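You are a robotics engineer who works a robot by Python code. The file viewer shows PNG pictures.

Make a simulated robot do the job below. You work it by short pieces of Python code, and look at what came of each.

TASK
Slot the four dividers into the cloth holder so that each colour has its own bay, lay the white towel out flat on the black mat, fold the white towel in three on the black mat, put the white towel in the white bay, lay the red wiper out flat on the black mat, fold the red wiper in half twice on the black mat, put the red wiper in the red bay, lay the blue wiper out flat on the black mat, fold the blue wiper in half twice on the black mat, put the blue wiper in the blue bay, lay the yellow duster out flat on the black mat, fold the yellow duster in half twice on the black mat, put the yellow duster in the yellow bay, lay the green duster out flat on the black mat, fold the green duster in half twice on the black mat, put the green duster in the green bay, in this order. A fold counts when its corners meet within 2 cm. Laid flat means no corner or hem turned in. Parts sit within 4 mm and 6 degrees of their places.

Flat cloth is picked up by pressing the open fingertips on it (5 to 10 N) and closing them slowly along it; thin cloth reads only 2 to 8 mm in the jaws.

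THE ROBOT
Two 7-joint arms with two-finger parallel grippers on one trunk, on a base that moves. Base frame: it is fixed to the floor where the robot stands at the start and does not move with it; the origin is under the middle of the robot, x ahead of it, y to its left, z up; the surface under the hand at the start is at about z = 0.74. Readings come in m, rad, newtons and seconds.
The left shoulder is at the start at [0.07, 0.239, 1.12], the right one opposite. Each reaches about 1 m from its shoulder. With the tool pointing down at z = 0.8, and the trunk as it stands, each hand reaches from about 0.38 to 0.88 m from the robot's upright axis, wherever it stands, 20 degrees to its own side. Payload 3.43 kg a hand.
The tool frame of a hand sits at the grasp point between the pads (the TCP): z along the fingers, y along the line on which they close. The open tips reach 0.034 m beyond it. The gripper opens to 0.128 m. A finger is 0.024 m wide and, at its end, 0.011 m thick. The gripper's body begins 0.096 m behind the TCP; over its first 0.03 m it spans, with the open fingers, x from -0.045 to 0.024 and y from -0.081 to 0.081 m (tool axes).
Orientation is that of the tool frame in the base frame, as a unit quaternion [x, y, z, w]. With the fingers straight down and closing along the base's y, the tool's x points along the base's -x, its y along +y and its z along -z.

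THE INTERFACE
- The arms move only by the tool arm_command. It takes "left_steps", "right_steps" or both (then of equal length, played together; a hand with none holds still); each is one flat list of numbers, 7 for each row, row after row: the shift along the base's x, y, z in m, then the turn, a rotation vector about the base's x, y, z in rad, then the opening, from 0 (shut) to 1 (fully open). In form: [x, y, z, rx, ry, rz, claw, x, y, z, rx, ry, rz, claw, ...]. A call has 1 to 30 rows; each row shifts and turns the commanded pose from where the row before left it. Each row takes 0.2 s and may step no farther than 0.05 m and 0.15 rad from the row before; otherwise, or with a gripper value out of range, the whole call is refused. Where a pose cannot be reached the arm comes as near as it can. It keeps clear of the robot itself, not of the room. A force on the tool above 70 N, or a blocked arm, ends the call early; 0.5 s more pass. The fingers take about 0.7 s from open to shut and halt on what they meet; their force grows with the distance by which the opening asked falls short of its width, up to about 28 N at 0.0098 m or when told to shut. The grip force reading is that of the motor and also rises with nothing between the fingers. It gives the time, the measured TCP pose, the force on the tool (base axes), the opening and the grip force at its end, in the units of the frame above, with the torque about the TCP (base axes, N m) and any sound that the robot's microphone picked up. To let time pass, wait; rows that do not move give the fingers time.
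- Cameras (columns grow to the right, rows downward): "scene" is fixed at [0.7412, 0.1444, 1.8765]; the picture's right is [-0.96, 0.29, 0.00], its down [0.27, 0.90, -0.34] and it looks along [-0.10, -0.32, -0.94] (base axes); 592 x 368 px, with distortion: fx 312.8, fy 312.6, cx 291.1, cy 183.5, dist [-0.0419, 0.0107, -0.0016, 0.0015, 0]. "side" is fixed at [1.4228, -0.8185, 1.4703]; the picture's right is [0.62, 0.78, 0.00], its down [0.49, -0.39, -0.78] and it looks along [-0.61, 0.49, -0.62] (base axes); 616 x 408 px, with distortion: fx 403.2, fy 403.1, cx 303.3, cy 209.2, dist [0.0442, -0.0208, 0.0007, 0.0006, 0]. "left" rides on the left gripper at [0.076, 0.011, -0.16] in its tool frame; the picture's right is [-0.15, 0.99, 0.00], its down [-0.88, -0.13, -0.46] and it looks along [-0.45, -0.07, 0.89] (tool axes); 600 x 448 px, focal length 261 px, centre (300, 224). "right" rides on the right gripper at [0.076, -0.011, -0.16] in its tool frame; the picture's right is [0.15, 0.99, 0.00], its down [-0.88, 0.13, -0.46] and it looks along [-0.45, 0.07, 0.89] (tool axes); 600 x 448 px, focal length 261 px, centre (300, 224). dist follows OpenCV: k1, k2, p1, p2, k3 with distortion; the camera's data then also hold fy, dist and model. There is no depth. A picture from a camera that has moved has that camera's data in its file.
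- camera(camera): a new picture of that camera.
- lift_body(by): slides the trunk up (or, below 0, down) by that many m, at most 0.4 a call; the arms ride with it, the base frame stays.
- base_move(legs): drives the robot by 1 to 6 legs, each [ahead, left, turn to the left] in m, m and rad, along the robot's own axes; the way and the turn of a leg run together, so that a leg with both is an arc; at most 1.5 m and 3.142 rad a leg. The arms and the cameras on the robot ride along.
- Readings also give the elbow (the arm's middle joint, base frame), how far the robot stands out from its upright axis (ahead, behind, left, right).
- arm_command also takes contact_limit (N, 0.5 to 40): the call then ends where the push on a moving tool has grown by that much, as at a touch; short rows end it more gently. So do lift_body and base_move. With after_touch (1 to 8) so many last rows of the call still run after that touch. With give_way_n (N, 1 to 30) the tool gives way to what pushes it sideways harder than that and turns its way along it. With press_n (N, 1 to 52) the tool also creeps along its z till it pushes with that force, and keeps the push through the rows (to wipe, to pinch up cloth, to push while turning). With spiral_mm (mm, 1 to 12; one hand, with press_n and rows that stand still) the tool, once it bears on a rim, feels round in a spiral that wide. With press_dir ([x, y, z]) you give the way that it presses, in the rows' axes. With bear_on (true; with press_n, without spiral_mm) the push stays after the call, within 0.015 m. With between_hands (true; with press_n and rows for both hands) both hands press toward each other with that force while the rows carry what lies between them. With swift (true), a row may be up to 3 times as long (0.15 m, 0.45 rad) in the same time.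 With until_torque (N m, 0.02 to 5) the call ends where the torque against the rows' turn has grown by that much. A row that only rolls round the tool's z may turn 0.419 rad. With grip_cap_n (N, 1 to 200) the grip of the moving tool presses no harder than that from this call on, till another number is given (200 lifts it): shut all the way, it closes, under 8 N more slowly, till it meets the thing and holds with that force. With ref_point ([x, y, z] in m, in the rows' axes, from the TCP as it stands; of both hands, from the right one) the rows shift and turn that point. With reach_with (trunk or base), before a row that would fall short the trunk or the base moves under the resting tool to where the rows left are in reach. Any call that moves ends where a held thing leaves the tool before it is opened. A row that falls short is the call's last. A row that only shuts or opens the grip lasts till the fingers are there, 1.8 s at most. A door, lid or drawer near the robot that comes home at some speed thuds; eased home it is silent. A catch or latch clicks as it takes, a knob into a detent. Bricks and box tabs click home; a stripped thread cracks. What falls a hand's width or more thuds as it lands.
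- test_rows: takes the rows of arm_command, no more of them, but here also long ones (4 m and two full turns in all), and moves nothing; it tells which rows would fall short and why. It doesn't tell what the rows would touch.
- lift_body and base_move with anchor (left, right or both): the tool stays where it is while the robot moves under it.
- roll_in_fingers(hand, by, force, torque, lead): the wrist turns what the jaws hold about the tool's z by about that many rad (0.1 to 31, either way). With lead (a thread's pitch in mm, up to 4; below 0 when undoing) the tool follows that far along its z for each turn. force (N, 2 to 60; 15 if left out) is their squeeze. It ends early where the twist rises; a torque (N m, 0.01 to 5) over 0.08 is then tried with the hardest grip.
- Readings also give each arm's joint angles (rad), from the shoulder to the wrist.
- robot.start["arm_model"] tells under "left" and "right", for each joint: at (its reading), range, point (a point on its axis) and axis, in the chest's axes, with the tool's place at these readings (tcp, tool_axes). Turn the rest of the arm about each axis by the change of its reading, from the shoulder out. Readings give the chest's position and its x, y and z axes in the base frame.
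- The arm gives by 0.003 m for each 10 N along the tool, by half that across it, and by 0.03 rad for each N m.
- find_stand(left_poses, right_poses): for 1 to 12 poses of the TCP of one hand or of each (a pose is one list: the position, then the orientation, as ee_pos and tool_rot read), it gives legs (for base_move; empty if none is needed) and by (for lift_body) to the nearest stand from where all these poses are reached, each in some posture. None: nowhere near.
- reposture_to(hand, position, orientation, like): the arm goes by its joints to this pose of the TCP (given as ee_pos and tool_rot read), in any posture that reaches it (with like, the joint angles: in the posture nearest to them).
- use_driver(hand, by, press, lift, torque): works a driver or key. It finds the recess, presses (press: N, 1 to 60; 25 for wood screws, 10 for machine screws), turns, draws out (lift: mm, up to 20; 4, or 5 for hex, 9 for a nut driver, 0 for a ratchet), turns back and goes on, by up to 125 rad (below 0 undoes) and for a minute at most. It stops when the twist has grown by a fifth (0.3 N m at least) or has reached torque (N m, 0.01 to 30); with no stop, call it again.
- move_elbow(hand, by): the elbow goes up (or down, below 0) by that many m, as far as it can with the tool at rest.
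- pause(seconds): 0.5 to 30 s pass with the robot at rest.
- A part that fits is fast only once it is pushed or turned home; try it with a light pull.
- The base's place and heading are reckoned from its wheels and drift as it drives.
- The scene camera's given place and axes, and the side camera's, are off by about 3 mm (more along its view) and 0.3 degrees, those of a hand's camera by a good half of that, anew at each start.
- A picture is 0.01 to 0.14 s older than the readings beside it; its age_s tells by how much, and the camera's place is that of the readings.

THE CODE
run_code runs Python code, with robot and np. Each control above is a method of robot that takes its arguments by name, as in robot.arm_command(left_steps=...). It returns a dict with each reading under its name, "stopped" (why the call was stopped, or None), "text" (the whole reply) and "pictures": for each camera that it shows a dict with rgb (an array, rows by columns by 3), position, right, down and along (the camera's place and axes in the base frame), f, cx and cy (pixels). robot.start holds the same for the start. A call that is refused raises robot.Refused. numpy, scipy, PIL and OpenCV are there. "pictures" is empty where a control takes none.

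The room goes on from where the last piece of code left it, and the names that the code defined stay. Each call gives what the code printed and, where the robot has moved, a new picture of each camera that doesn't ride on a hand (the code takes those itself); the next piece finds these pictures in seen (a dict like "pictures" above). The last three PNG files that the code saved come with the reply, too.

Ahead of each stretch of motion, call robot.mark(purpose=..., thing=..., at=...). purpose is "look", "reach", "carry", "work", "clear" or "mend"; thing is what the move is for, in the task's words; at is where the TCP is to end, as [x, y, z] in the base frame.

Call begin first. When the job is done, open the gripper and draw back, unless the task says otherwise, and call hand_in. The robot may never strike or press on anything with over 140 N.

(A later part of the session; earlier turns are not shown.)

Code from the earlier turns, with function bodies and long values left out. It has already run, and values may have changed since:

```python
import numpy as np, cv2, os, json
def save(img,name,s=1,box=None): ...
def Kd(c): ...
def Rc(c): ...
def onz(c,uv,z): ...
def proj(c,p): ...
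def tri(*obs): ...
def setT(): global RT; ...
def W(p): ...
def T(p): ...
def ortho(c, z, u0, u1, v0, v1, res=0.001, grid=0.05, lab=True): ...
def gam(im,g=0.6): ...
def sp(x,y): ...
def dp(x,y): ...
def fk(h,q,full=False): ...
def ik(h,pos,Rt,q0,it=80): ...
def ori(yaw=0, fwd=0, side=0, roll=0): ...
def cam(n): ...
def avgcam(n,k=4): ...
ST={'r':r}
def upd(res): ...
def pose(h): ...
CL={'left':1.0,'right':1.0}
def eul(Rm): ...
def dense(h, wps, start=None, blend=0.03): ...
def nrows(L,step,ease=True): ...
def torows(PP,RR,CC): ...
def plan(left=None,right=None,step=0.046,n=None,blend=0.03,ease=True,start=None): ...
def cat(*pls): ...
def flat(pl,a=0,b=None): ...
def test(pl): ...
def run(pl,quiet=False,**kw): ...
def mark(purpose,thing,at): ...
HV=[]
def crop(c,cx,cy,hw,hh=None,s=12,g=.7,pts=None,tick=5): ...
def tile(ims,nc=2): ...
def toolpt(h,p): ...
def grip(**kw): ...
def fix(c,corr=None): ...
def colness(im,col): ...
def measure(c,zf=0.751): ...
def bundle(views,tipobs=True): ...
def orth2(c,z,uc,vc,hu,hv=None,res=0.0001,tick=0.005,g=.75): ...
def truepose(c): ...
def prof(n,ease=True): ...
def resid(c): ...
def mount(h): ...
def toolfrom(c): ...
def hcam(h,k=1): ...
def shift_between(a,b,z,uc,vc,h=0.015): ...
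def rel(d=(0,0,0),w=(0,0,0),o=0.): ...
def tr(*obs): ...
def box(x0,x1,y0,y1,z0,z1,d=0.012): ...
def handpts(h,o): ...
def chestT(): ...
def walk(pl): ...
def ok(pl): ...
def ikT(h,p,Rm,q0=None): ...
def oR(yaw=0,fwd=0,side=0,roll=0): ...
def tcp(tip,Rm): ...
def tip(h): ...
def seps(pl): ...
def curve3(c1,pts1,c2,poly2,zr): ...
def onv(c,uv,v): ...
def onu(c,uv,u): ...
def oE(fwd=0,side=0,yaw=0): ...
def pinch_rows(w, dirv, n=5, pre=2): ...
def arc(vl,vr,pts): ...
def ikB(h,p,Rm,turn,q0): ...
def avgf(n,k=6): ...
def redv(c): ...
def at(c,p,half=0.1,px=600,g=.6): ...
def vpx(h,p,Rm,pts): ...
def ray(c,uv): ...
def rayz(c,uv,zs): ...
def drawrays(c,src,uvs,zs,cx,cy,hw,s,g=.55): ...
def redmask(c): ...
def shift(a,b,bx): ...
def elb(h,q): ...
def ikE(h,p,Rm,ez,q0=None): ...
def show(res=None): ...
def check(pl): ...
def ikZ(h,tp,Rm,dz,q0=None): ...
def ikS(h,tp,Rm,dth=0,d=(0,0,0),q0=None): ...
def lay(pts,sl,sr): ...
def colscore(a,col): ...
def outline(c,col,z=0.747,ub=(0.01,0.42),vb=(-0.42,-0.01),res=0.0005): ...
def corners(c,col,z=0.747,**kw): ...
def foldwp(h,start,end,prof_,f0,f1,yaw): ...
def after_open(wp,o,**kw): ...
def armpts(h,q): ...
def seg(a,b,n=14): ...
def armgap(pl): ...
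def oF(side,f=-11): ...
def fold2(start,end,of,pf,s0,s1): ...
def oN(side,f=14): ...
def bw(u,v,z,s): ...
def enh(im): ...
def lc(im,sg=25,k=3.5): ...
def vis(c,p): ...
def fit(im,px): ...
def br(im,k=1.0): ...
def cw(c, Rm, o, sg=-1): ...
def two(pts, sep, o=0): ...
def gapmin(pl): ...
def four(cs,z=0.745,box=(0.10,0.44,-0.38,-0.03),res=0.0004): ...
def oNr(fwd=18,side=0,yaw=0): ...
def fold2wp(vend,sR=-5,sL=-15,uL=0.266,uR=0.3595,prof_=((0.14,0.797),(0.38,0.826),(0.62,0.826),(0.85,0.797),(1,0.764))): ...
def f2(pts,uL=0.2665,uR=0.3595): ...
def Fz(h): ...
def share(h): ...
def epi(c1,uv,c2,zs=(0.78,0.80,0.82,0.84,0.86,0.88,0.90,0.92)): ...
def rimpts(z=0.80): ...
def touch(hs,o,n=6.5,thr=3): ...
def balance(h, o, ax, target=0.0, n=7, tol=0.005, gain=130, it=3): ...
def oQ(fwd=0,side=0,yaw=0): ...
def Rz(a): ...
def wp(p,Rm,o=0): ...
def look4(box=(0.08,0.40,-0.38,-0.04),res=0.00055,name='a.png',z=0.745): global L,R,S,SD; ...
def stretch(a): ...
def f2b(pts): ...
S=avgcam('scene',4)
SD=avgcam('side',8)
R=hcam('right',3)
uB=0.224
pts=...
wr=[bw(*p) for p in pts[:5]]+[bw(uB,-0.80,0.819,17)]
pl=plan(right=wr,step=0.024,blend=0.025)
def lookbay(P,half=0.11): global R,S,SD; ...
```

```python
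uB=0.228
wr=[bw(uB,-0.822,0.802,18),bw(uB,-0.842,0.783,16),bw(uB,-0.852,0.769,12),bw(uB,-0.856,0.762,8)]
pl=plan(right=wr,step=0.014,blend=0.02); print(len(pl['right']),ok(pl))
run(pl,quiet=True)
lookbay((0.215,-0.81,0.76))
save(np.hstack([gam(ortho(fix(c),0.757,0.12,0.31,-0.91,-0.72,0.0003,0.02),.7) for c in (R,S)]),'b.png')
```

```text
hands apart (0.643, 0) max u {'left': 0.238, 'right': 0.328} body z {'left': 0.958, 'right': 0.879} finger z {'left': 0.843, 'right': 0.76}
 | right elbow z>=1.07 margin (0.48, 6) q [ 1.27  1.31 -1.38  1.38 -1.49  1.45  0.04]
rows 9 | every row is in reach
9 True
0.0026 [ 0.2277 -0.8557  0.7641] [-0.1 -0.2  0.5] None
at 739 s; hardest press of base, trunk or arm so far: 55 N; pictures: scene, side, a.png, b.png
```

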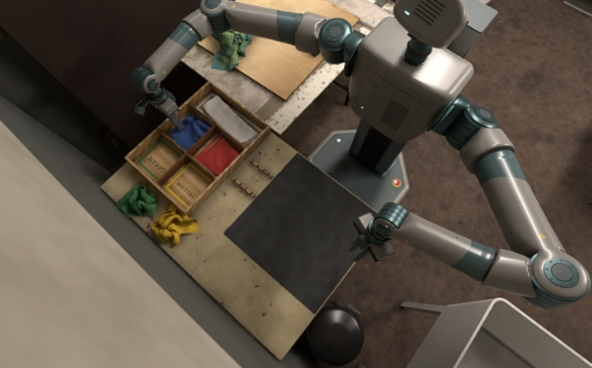

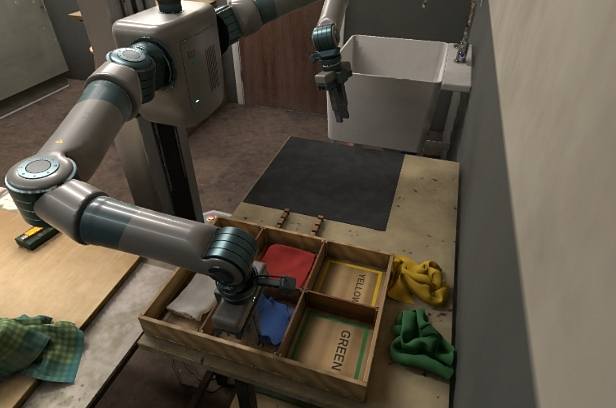

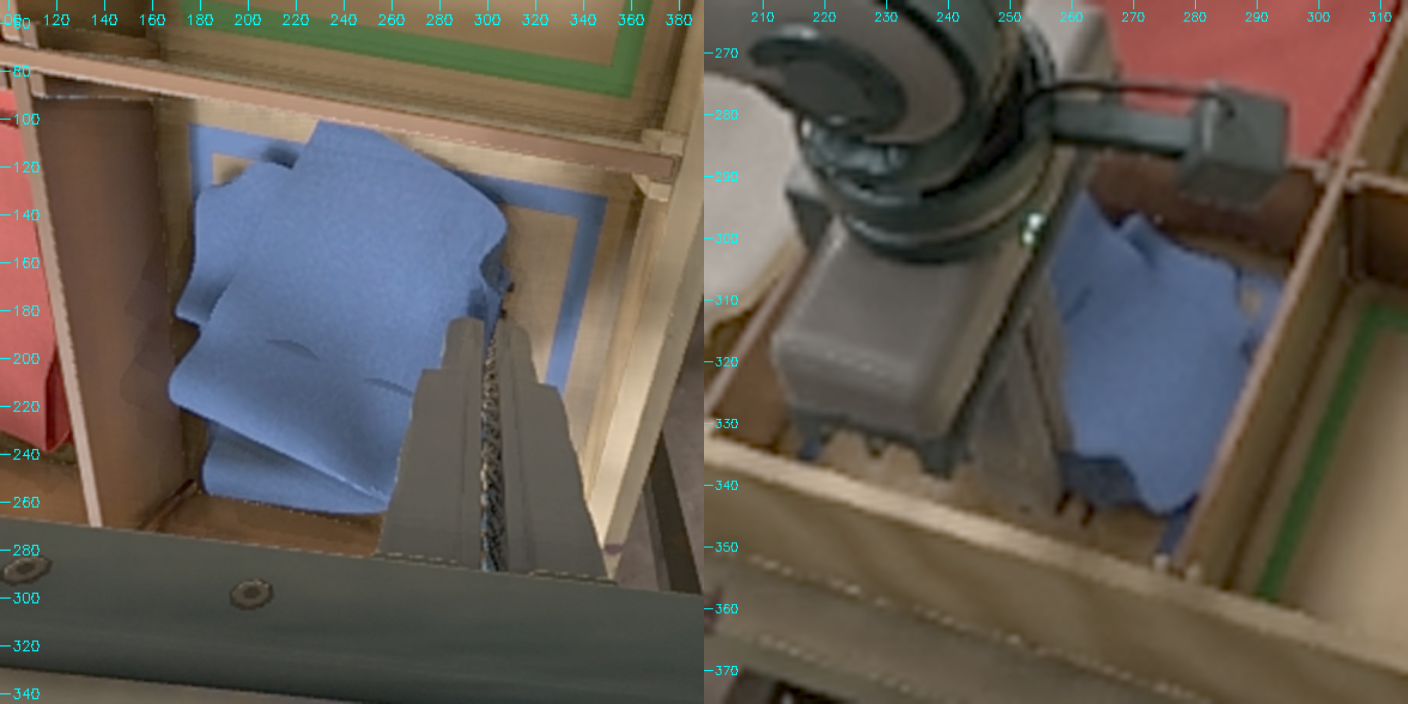

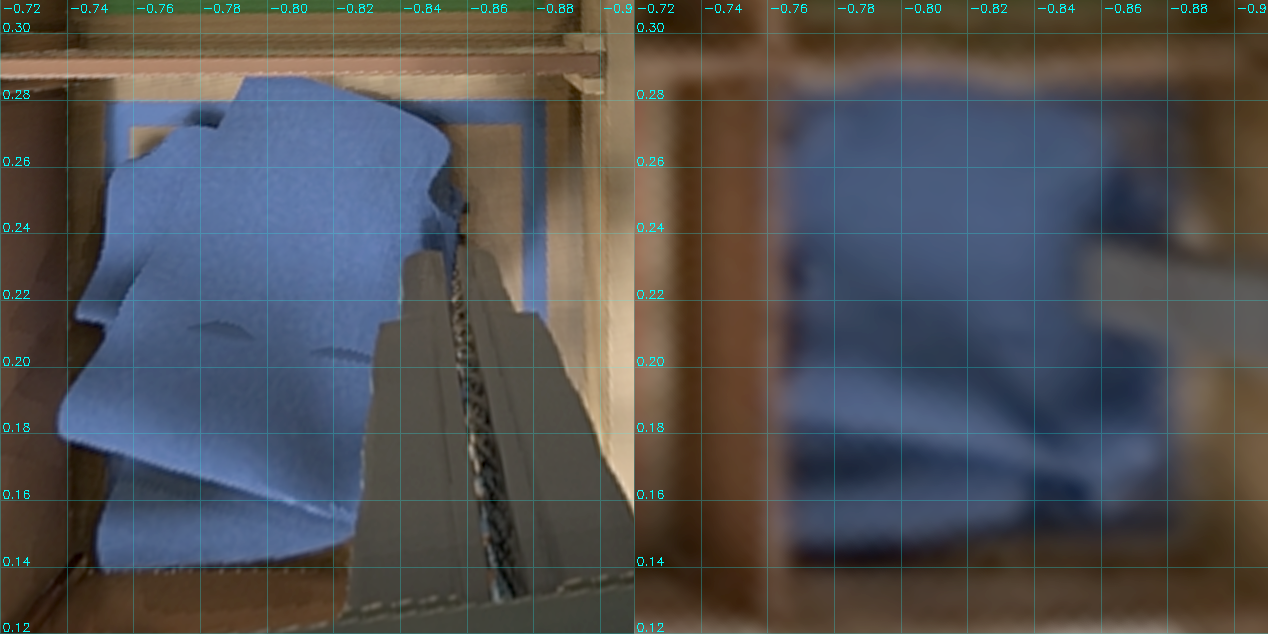

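```python
mark('clear','blue wiper',tcp((0.24,-0.825,0.80),oR(0,0,0)))
op={'right':[rel((0,0.000,0.001),o=0.012),rel((0,0.002,0.002),o=0.026),rel(o=0.026)]}
CLs=dict(CL); CL['right']=0.026/0.128
pR=pose('right')
wr=[wp((0.228,-0.855,0.792),oR(0,0,7),0.026),wp((0.238,-0.835,0.808),oR(0,0,0),0.02)]
p2=plan(right=wr,step=0.018,blend=0.015,start={'right':(pR[0]+[0,0.002,0.003],pR[1])}); CL.update(CLs)
pl=cat(op,p2); print(len(pl['right']),ok(pl))
run(pl,quiet=True)
lookbay((0.215,-0.81,0.76))
save(np.hstack([gam(ortho(fix(c),0.757,0.12,0.31,-0.91,-0.72,0.0003,0.02),.7) for c in (R,S)]),'b.png')
```

```text
hands apart (0.636, 8) max u {'left': 0.238, 'right': 0.338} body z {'left': 0.958, 'right': 0.881} finger z {'left': 0.843, 'right': 0.762}
 | right elbow z>=1.07 margin (0.44, 6) q [ 1.36  1.29 -1.36  1.52 -1.63  1.57  0.22]
rows 8 | every row is in reach
8 True
0.0207 [ 0.238  -0.8365  0.8063] [-0.4  0.3 -0.5] None
at 741 s; hardest press of base, trunk or arm so far: 55 N; pictures: scene, side, a.png, b.png
```

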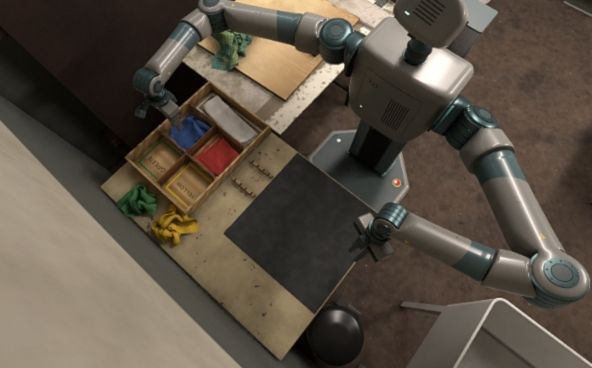

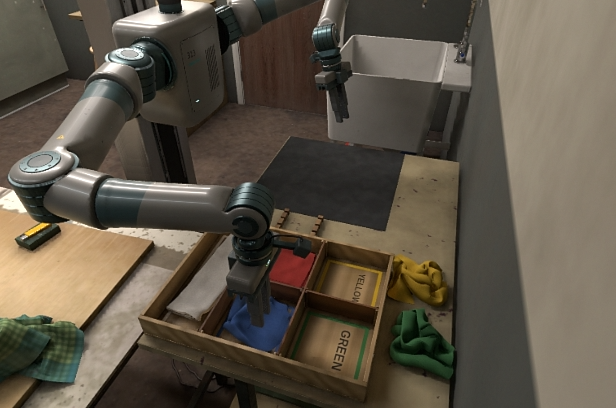

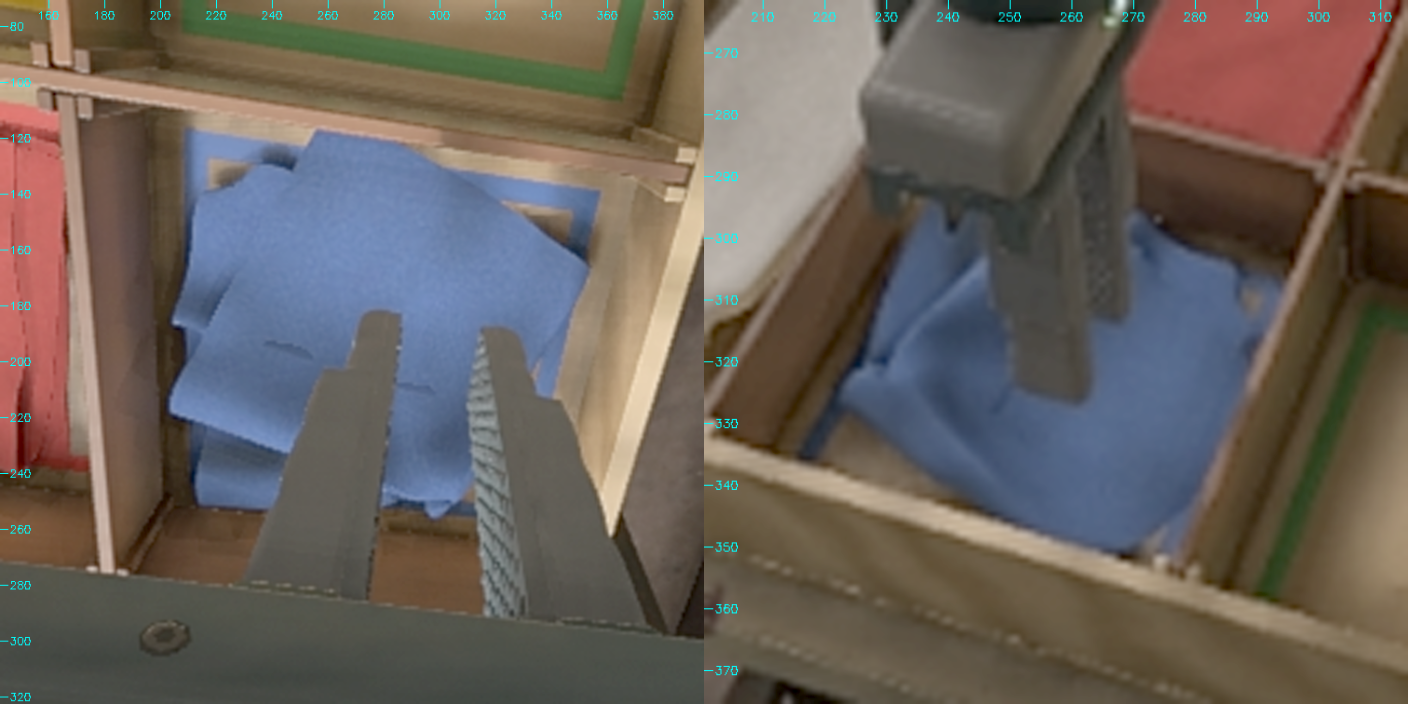

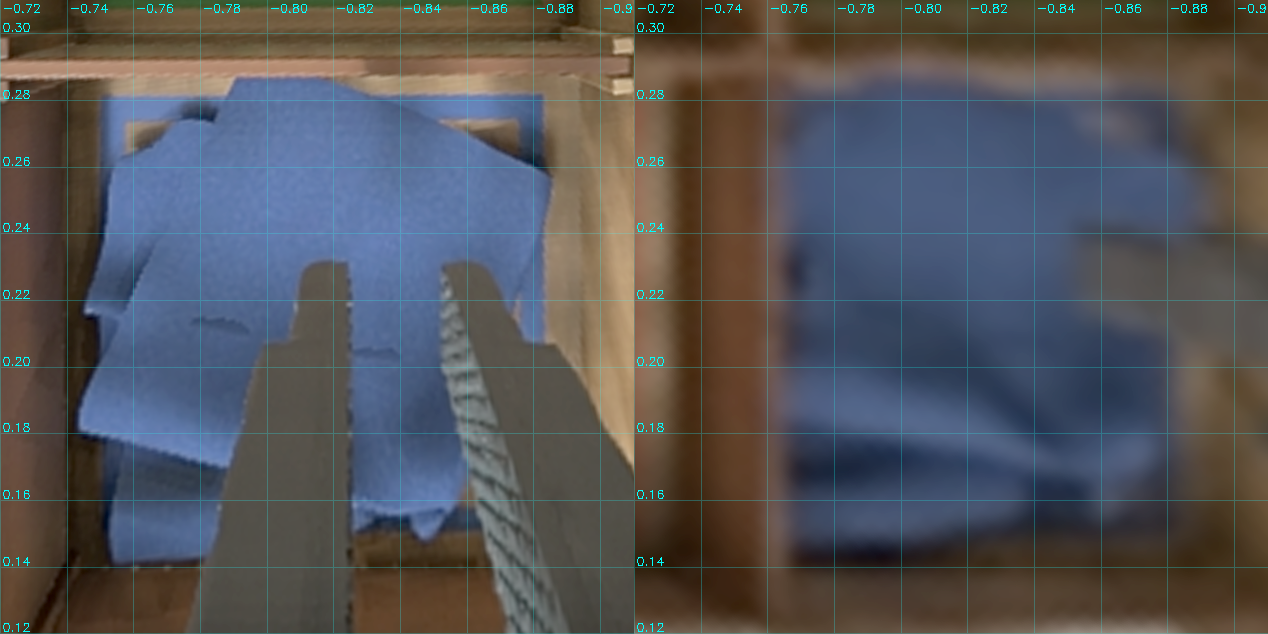

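```python
wr=[wp((0.250,-0.820,0.785),oR(-7,0,0),0.004),wp((0.255,-0.815,0.760),oR(-7,0,0),0.004)]
pl=plan(right=wr,step=0.025,blend=0.015); print(len(pl['right']),ok(pl))
mark('mend','blue wiper',wr[-1][0])
run(pl,quiet=True)
touch(['right'],0.004,n=3,thr=1.8)
C=np.array([0.155,-0.853]); p=tip('right')[:2]
def rot2(v,a): a=np.radians(a); return np.array([v[0]*np.cos(a)-v[1]*np.sin(a),v[0]*np.sin(a)+v[1]*np.cos(a)])
angs=[0,2,5,8,11,13]; rows=[]
for a0,a1 in zip(angs,angs[1:]):
    d=rot2(p-C,a1)-rot2(p-C,a0); rows.append(rel((d[0],d[1],0),(0,0,a1-a0),0.004))
mark('mend','blue wiper',[*(C+rot2(p-C,13)),0.787])
run({'right':rows},quiet=True,press_n=3,press_dir=[0,0,-1])
lookbay((0.215,-0.81,0.76))
save(np.hstack([gam(ortho(fix(c),0.757,0.12,0.31,-0.91,-0.72,0.0003,0.02),.7) for c in (R,S)]),'b.png')
```

```text
hands apart (0.613, 3) max u {'left': 0.238, 'right': 0.359} body z {'left': 0.958, 'right': 0.89} finger z {'left': 0.843, 'right': 0.76}
 | right elbow z>=1.06 margin (0.44, 6) q [ 1.28  1.23 -1.38  1.5  -1.66  1.48  0.38]
rows 3 | every row is in reach
3 True
right {'F': array([1. , 0.1, 1.8]), 'du': np.float64(-0.0279), 'dv': np.float64(-0.0152)} [ 0.2561 -0.8132  0.752 ]
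0.0034 [ 0.2439 -0.7933  0.75  ] [ 0.2 -0.7  2.4] None
at 746 s; hardest press of base, trunk or arm so far: 55 N; pictures: scene, side, a.png, b.png
```

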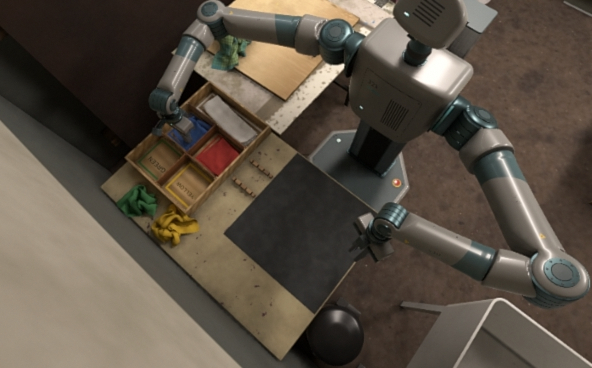

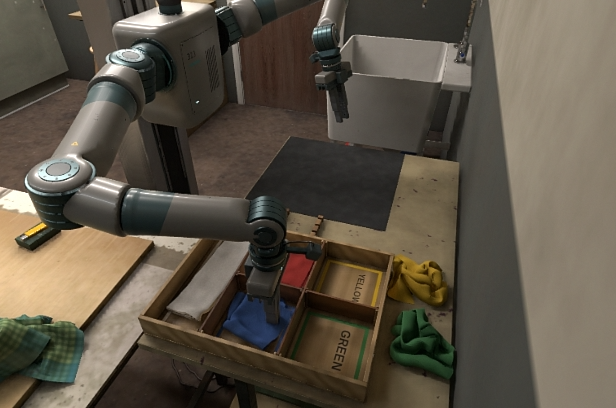

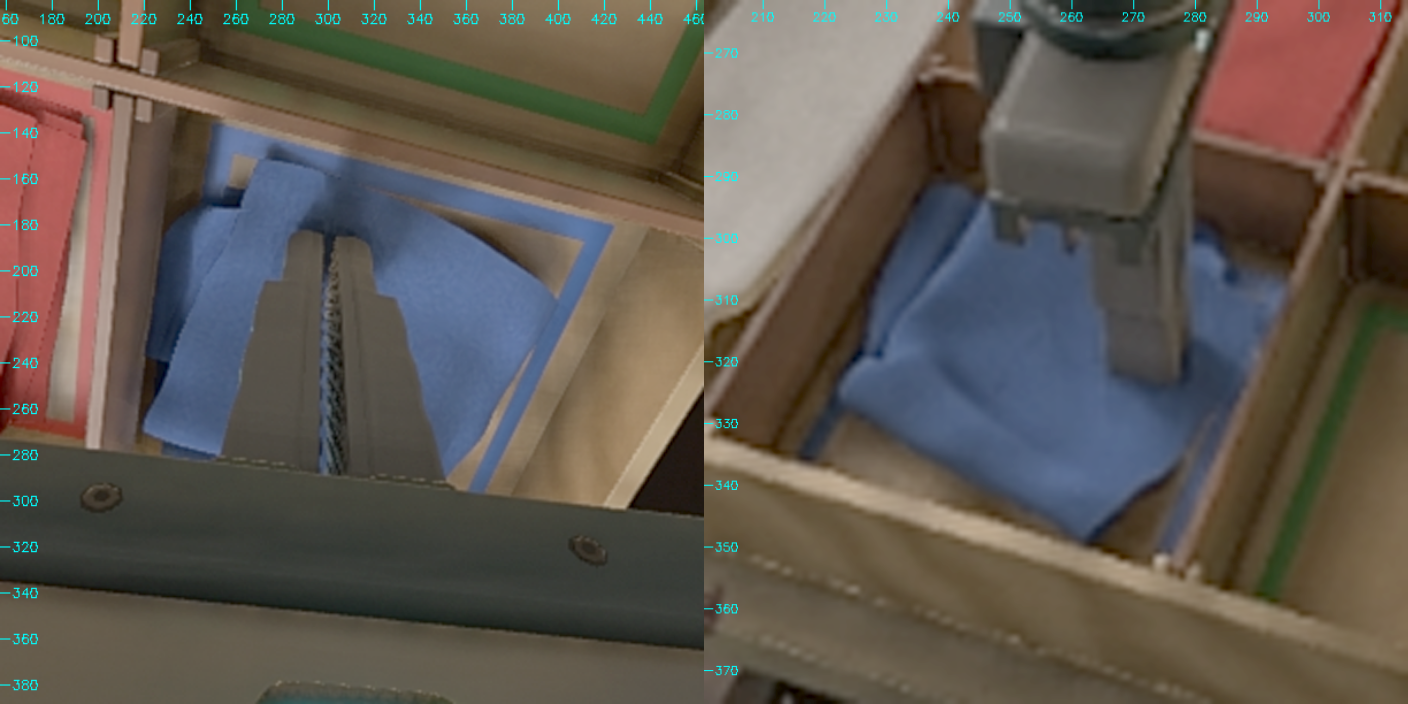

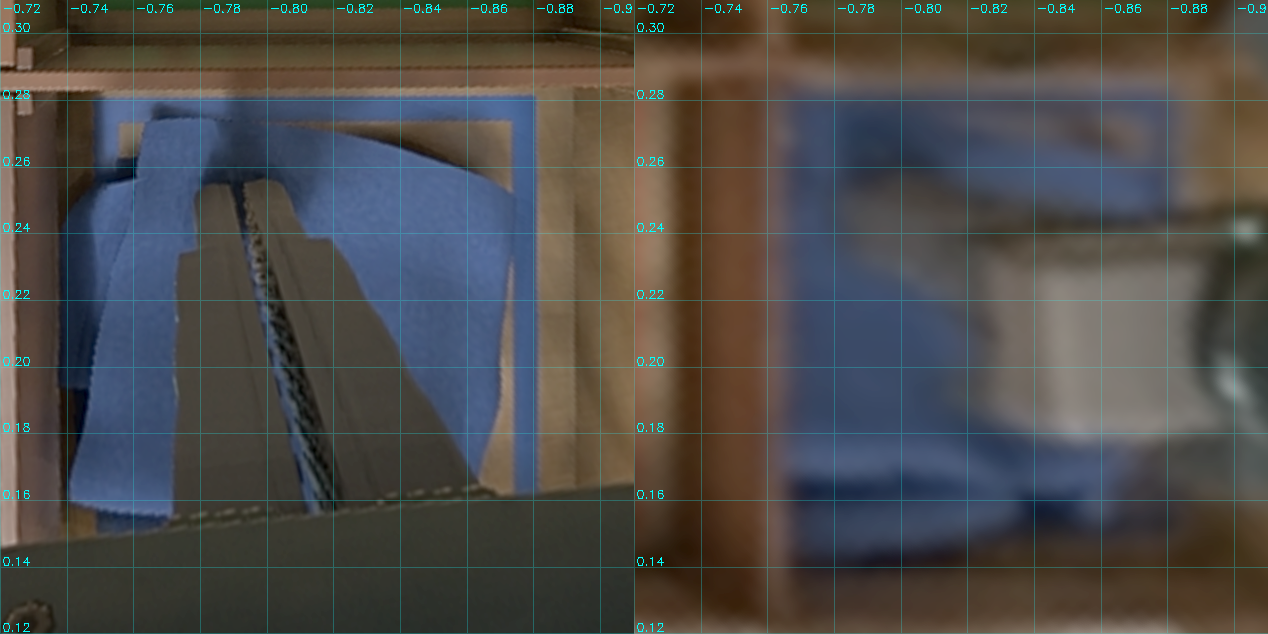

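```python
R2=hcam('right',8)
save(stretch(crop(R2,262,185,45,s=11,g=.5)),'a.png')
save(stretch(crop(R2,245,245,45,s=11,g=.5)),'b.png')
```

```text
at 746 s; hardest press of base, trunk or arm so far: 55 N; pictures: a.png, b.png
```

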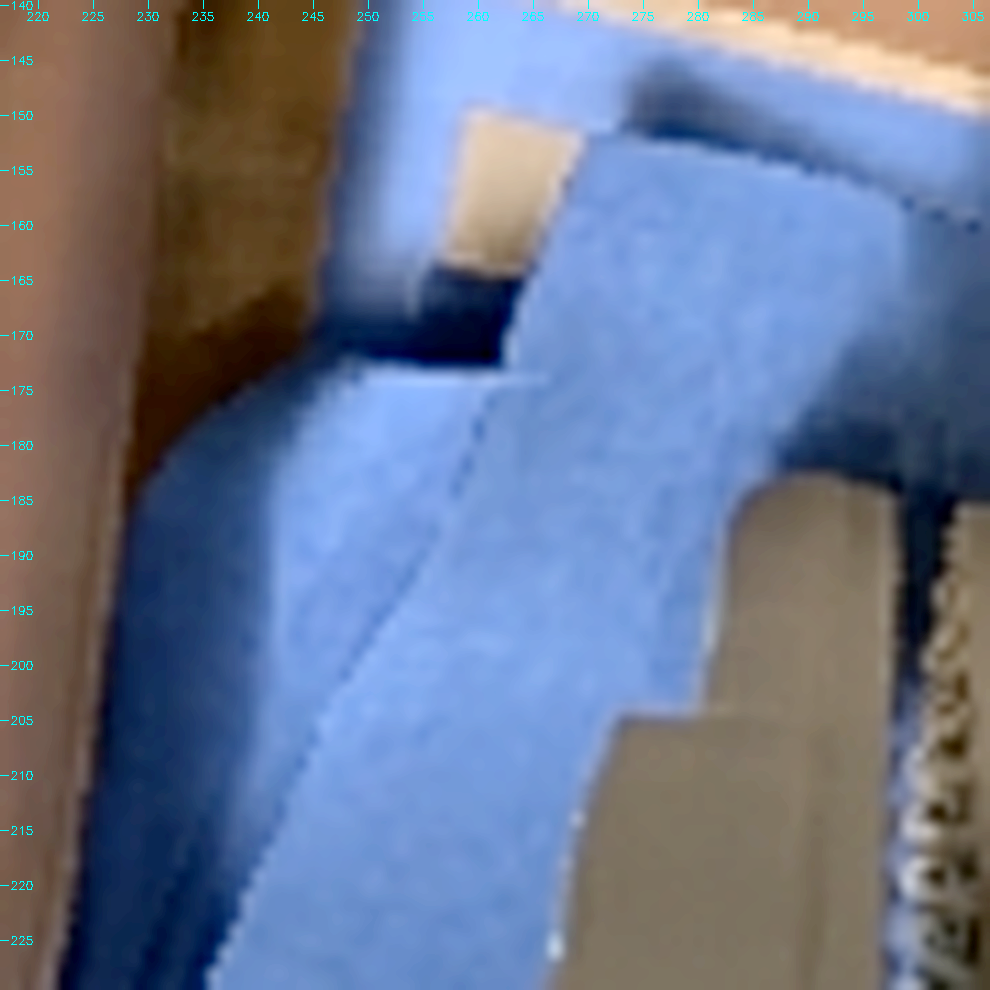

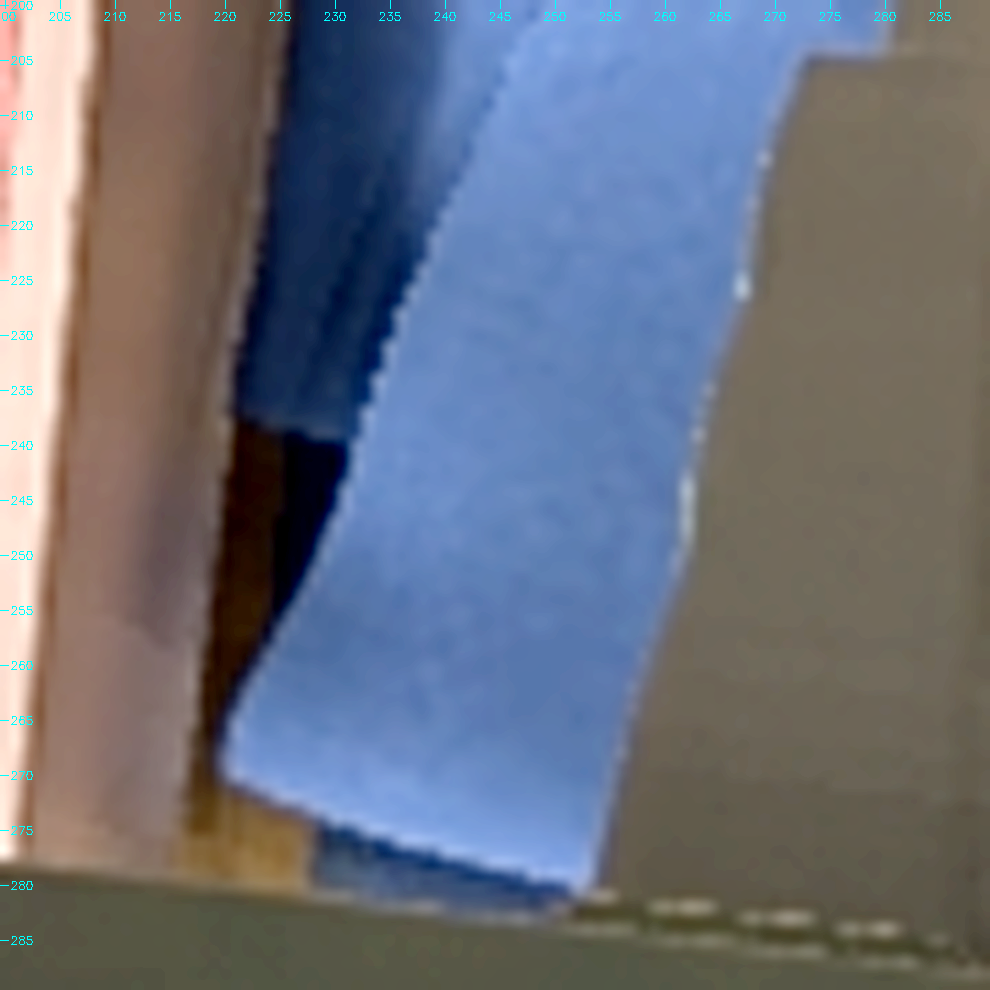

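```python
wr=[wp((0.244,-0.794,0.772),oR(6,0,0),0.004),wp((0.240,-0.795,0.795),oR(12,0,0),0.004)]
pl=plan(right=wr,step=0.02,blend=0.015)
mark('mend','blue wiper',wr[-1][0])
run(pl,quiet=True)
lookbay((0.215,-0.81,0.76))
R2=hcam('right',8)
save(np.hstack([gam(ortho(fix(c),0.757,0.12,0.31,-0.91,-0.72,0.0003,0.02),.7) for c in (R2,SD)]),'b.png')
save(stretch(at(R2,(0.25,-0.76,0.755),0.035,900,g=.5)),'c.png')
```

```text
0.0034 [ 0.2391 -0.7941  0.7951] [ 0.4 -0.3 -0.6] None
at 747 s; hardest press of base, trunk or arm so far: 55 N; pictures: scene, side, a.png, b.png, c.png
```

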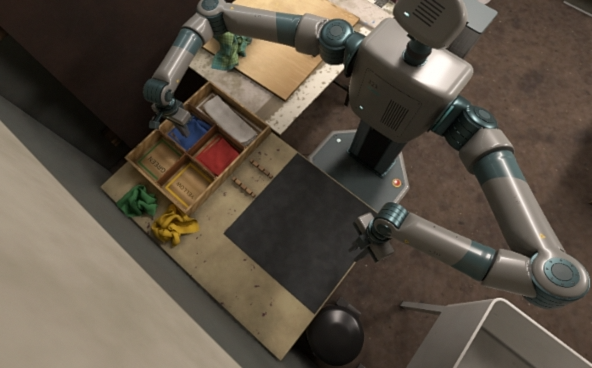

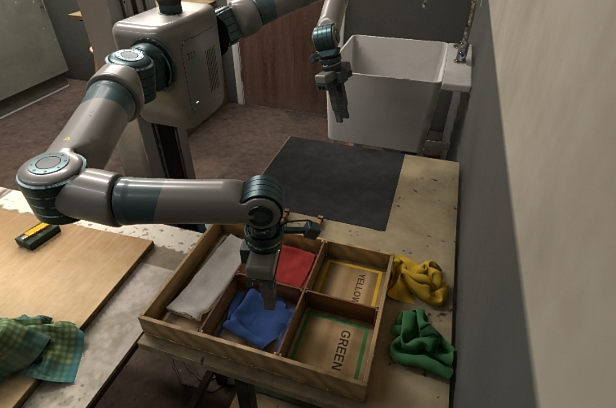

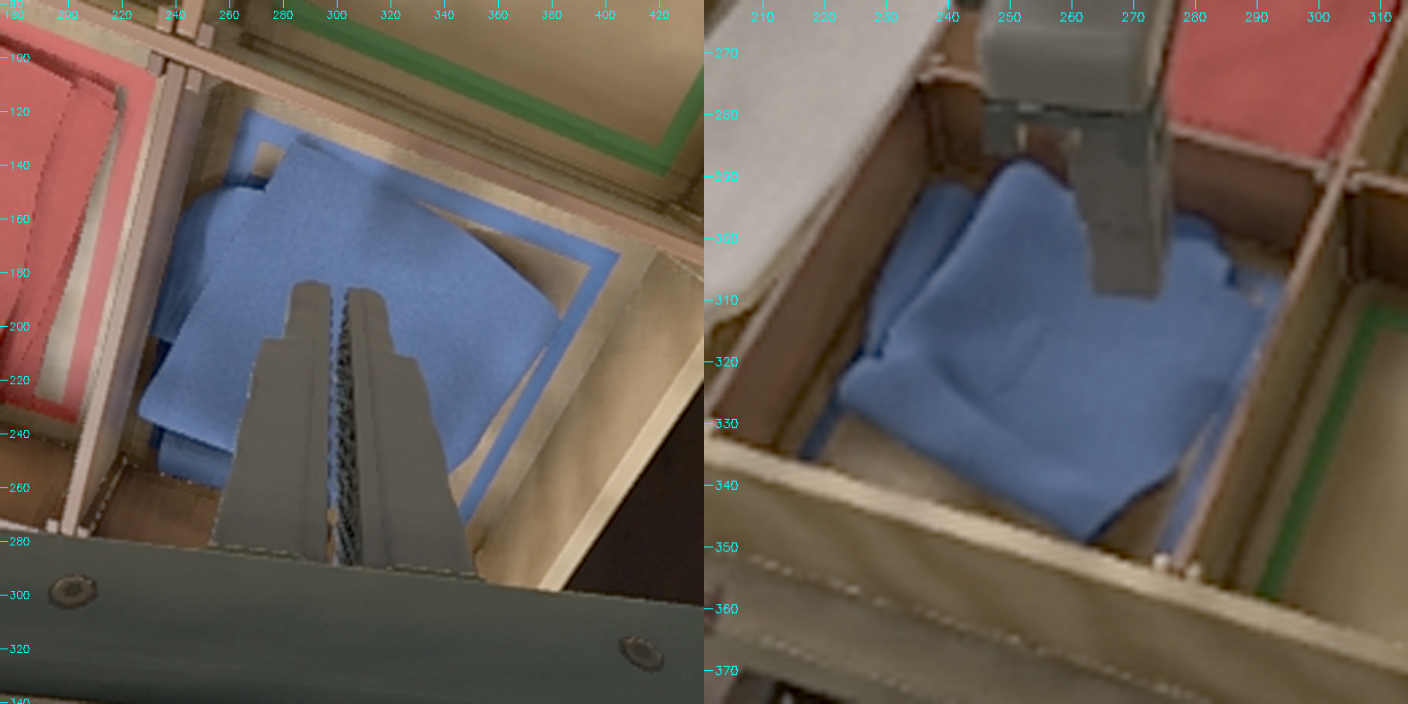

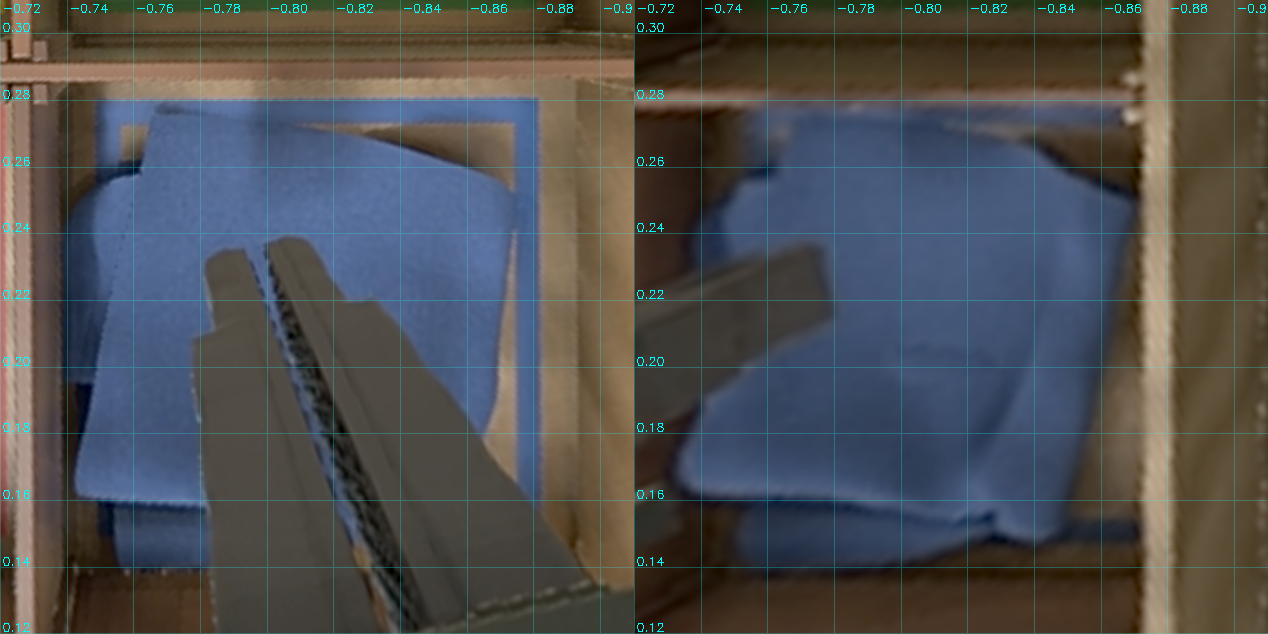

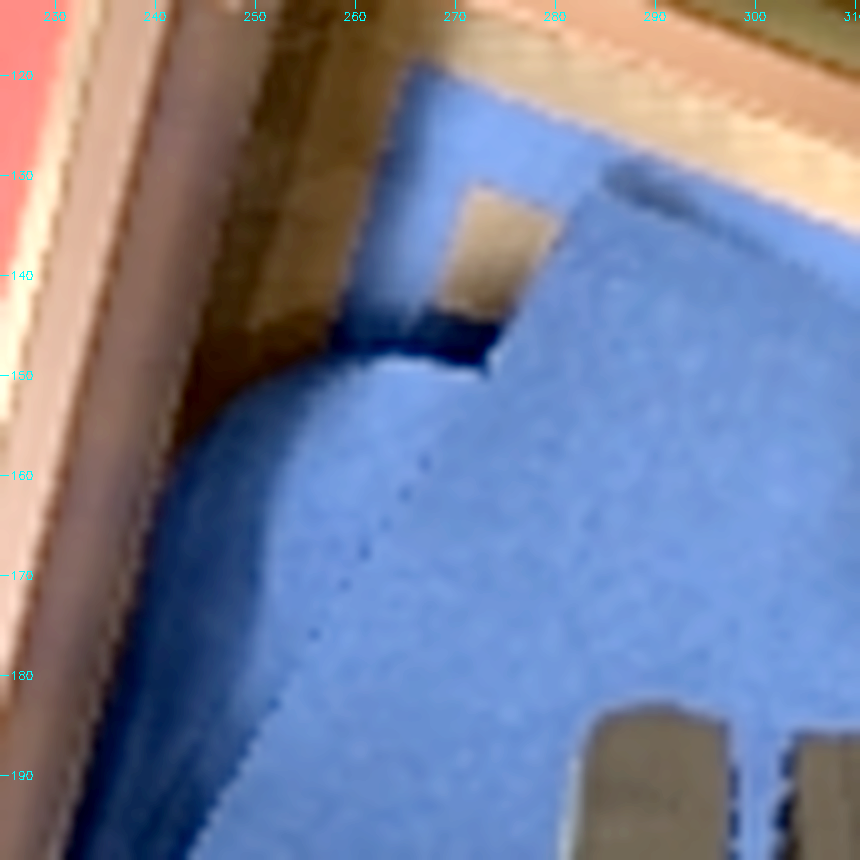

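```python
def oW(fwd=0,side=0,yaw=0): return ori(yaw,fwd,side,90)   # closing along u, camera on the right
for nm,Rm in (('W',oW(0,-12)),('E',oE(0,-12))):
    print(nm,'cam dir',Rm[:,0].round(2))
    mid=oR(-40 if nm=='W' else 55,0,-5)
    wr=[wp((0.225,-0.785,0.80),mid,0.03),wp((0.2125,-0.765,0.79),Rm,0.055),wp((0.2125,-0.7625,0.762),Rm,0.055)]
    pl=plan(right=wr,step=0.04); print(len(pl['right']),ok(pl))
print(ST['r']['right_joint angles'])
print([ (j['range']) for j in robot.start['arm_model']['right']['joints']] if 'joints' in robot.start['arm_model']['right'] else robot.start['arm_model']['right'].keys())
best=[]
for i,c in enumerate(HV):
    uv=proj(fix(c),W((0.50,-0.55,0.76)))
    d=np.linalg.norm(W((0.50,-0.55,0.76))-np.array(c['position']))
    if 30<uv[0]<570 and 10<uv[1]<270 and (W((0.50,-0.55,0.76))-np.array(c['position']))@np.array(c['along'])>0: best.append((round(d,3),i,uv.round(0).tolist(),T(c['position']).round(2).tolist()))
print(sorted(best)[:12])
```

```text
W cam dir [-0.   -0.98  0.21]
hands apart (0.533, 18) max u {'left': 0.238, 'right': 0.343} body z {'left': 0.958, 'right': 0.88} finger z {'left': 0.843, 'right': 0.76}
 | right elbow z>=1.06 margin (0.37, 6) q [ 1.3   1.24 -1.44  1.85 -1.86  1.59  2.18]
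rows 18 | every row is in reach
18 True
E cam dir [-0.    0.98 -0.21]
hands apart (0.5, 14) max u {'left': 0.238, 'right': 0.34} body z {'left': 0.958, 'right': 0.883} finger z {'left': 0.843, 'right': 0.76}
 | right elbow z>=1.07 margin (0.39, 6) q [ 1.35  1.24 -1.5   1.85 -1.85  1.58 -0.95]
rows 14 | every row is in reach
14 True
[1.372, 1.278, -1.403, 1.625, -1.627, 1.548, 0.129]
dict_keys(['at', 'range', 'point', 'axis', 'slides', 'tcp', 'tool_axes'])
[(np.float64(0.293), 158, [339.0, 177.0], [0.53, -0.57, 1.05]), (np.float64(0.293), 160, [339.0, 177.0], [0.53, -0.57, 1.05]), (np.float64(0.293), 162, [339.0, 177.0], [0.53, -0.57, 1.05]), (np.float64(0.293), 164, [339.0, 177.0], [0.53, -0.57, 1.05]), (np.float64(0.293), 166, [339.0, 176.0], [0.53, -0.57, 1.05]), (np.float64(0.293), 168, [339.0, 176.0], [0.53, -0.57, 1.05]), (np.float64(0.293), 172, [339.0, 176.0], [0.53, -0.57, 1.05]), (np.float64(0.293), 174, [339.0, 176.0], [0.52, -0.57, 1.05]), (np.float64(0.299), 80, [428.0, 239.0], [0.46, -0.49, 1.05]), (np.float64(0.304), 84, [402.0, 233.0], [0.45, -0.58, 1.06]), (np.float64(0.306), 86, [402.0, 234.0], [0.45, -0.58, 1.06]), (np.float64(0.307), 82, [402.0, 234.0], [0.45, -0.58, 1.06])]
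at 747 s; hardest press of base, trunk or arm so far: 55 N; pictures: scene, side
```

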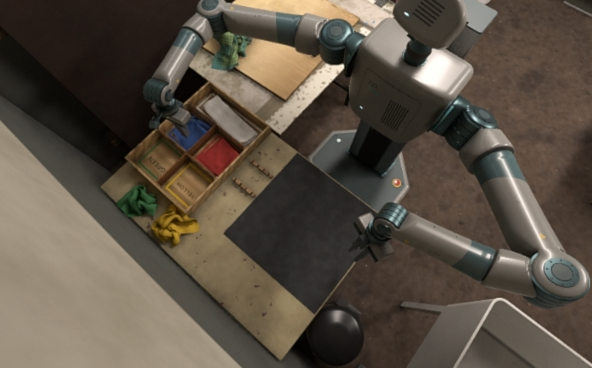

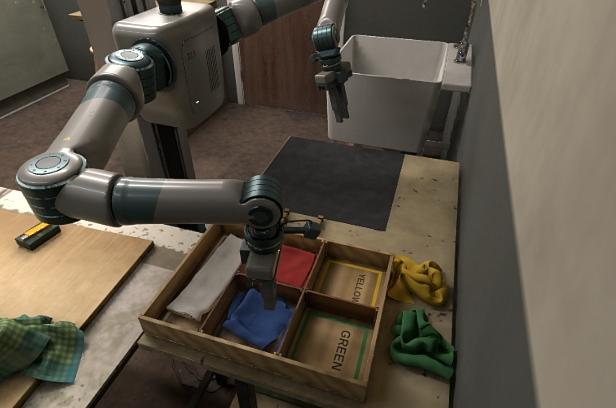

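```python
SD=avgcam('side',12); S=avgcam('scene',12)
P=(0.53,-0.57,0.76)
save(np.hstack([cv2.resize(at(HV[i],P,0.11,700,g=.8),(700,700)) for i in (174,80)]),'a.png')
save(np.hstack([cv2.resize(at(c,P,0.11,700,g=.8),(700,700)) for c in (SD,S)]),'b.png')
save(np.hstack([gam(ortho(fix(c),0.75,0.44,0.63,-0.69,-0.47,0.00035,0.02),.8) for c in (HV[174],HV[80],HV[84])]),'c.png')
```

```text
at 747 s; hardest press of base, trunk or arm so far: 55 N; pictures: a.png, b.png, c.png
```

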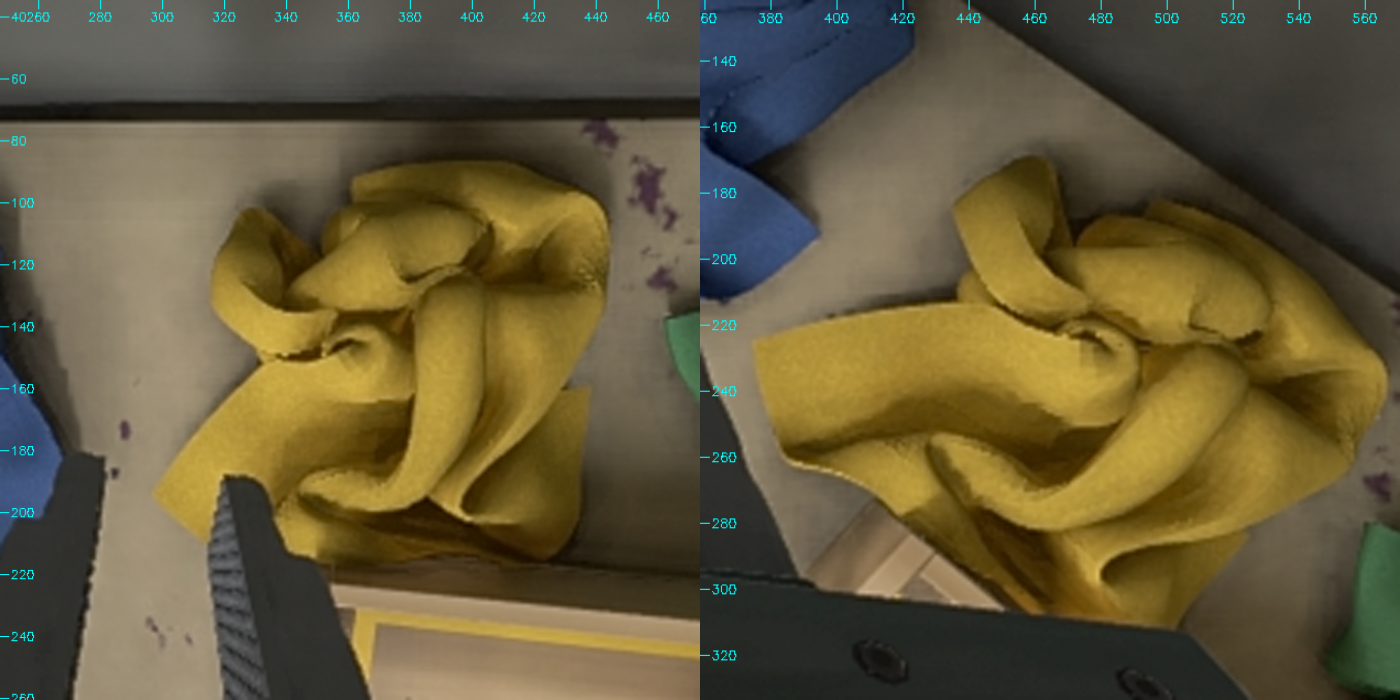

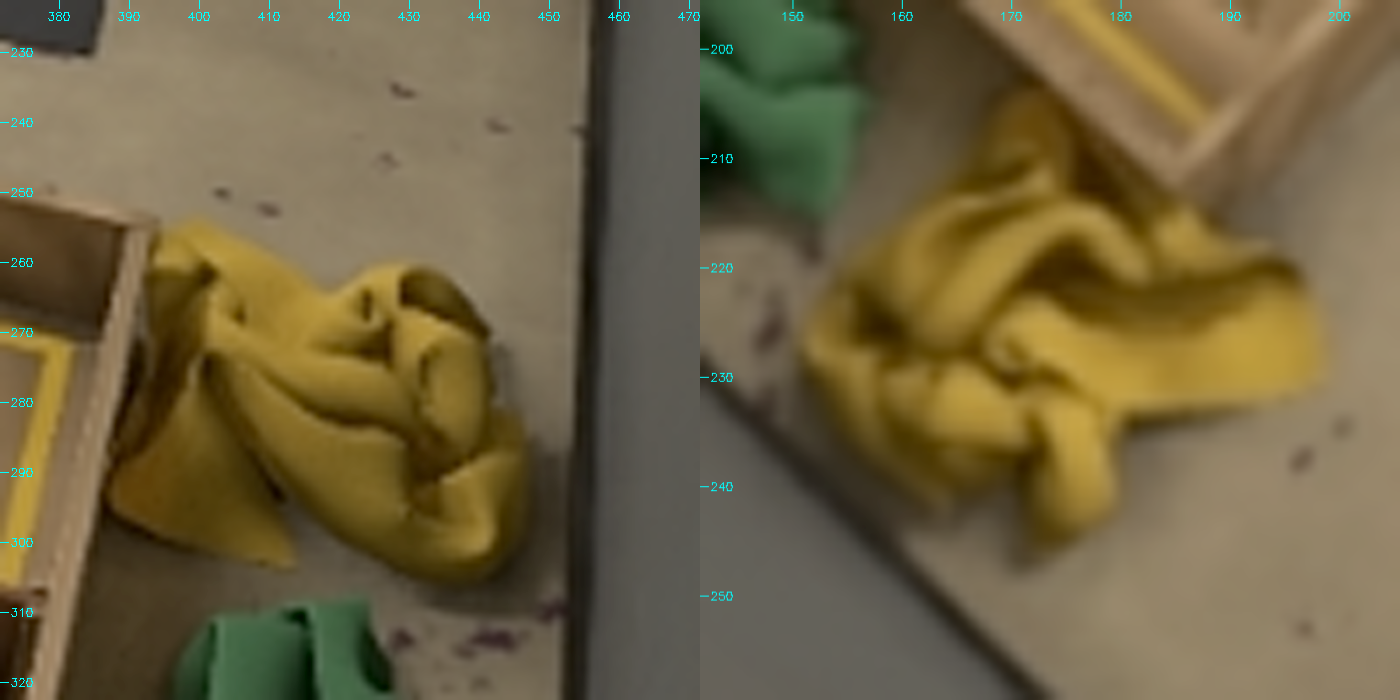

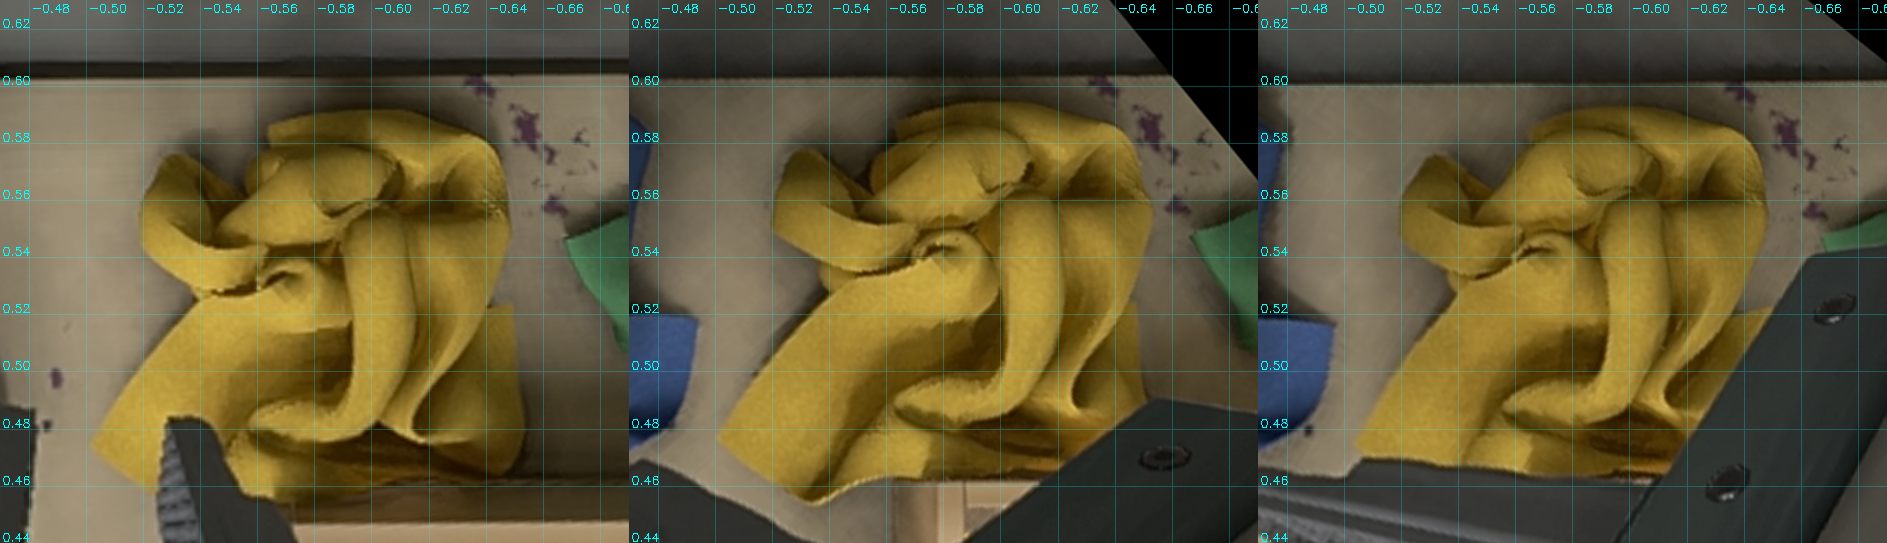

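```python
Rm=oW(0,-11,4)
wr=[wp((0.225,-0.790,0.803),oR(-40,0,-4),0.03),wp((0.2125,-0.770,0.795),Rm,0.055),wp((0.2125,-0.7645,0.768),Rm,0.055)]
pl=plan(right=wr,step=0.044,blend=0.02); print(len(pl['right']),ok(pl))
mark('mend','blue wiper',wr[-1][0])
run(pl,quiet=True)
lookbay((0.215,-0.79,0.76),0.09)
save(np.hstack([gam(ortho(fix(c),0.757,0.12,0.31,-0.91,-0.72,0.0003,0.02),.7) for c in (R,SD)]),'b.png')
```

```text
hands apart (0.54, 16) max u {'left': 0.238, 'right': 0.342} body z {'left': 0.958, 'right': 0.887} finger z {'left': 0.843, 'right': 0.766}
 | right elbow z>=1.07 margin (0.38, 6) q [ 1.31  1.26 -1.44  1.85 -1.85  1.58  2.1 ]
rows 16 | every row is in reach
16 True
0.0553 [ 0.214  -0.7631  0.7687] [-0.2  0.4  0.4] None
at 751 s; hardest press of base, trunk or arm so far: 55 N; pictures: scene, side, a.png, b.png
```

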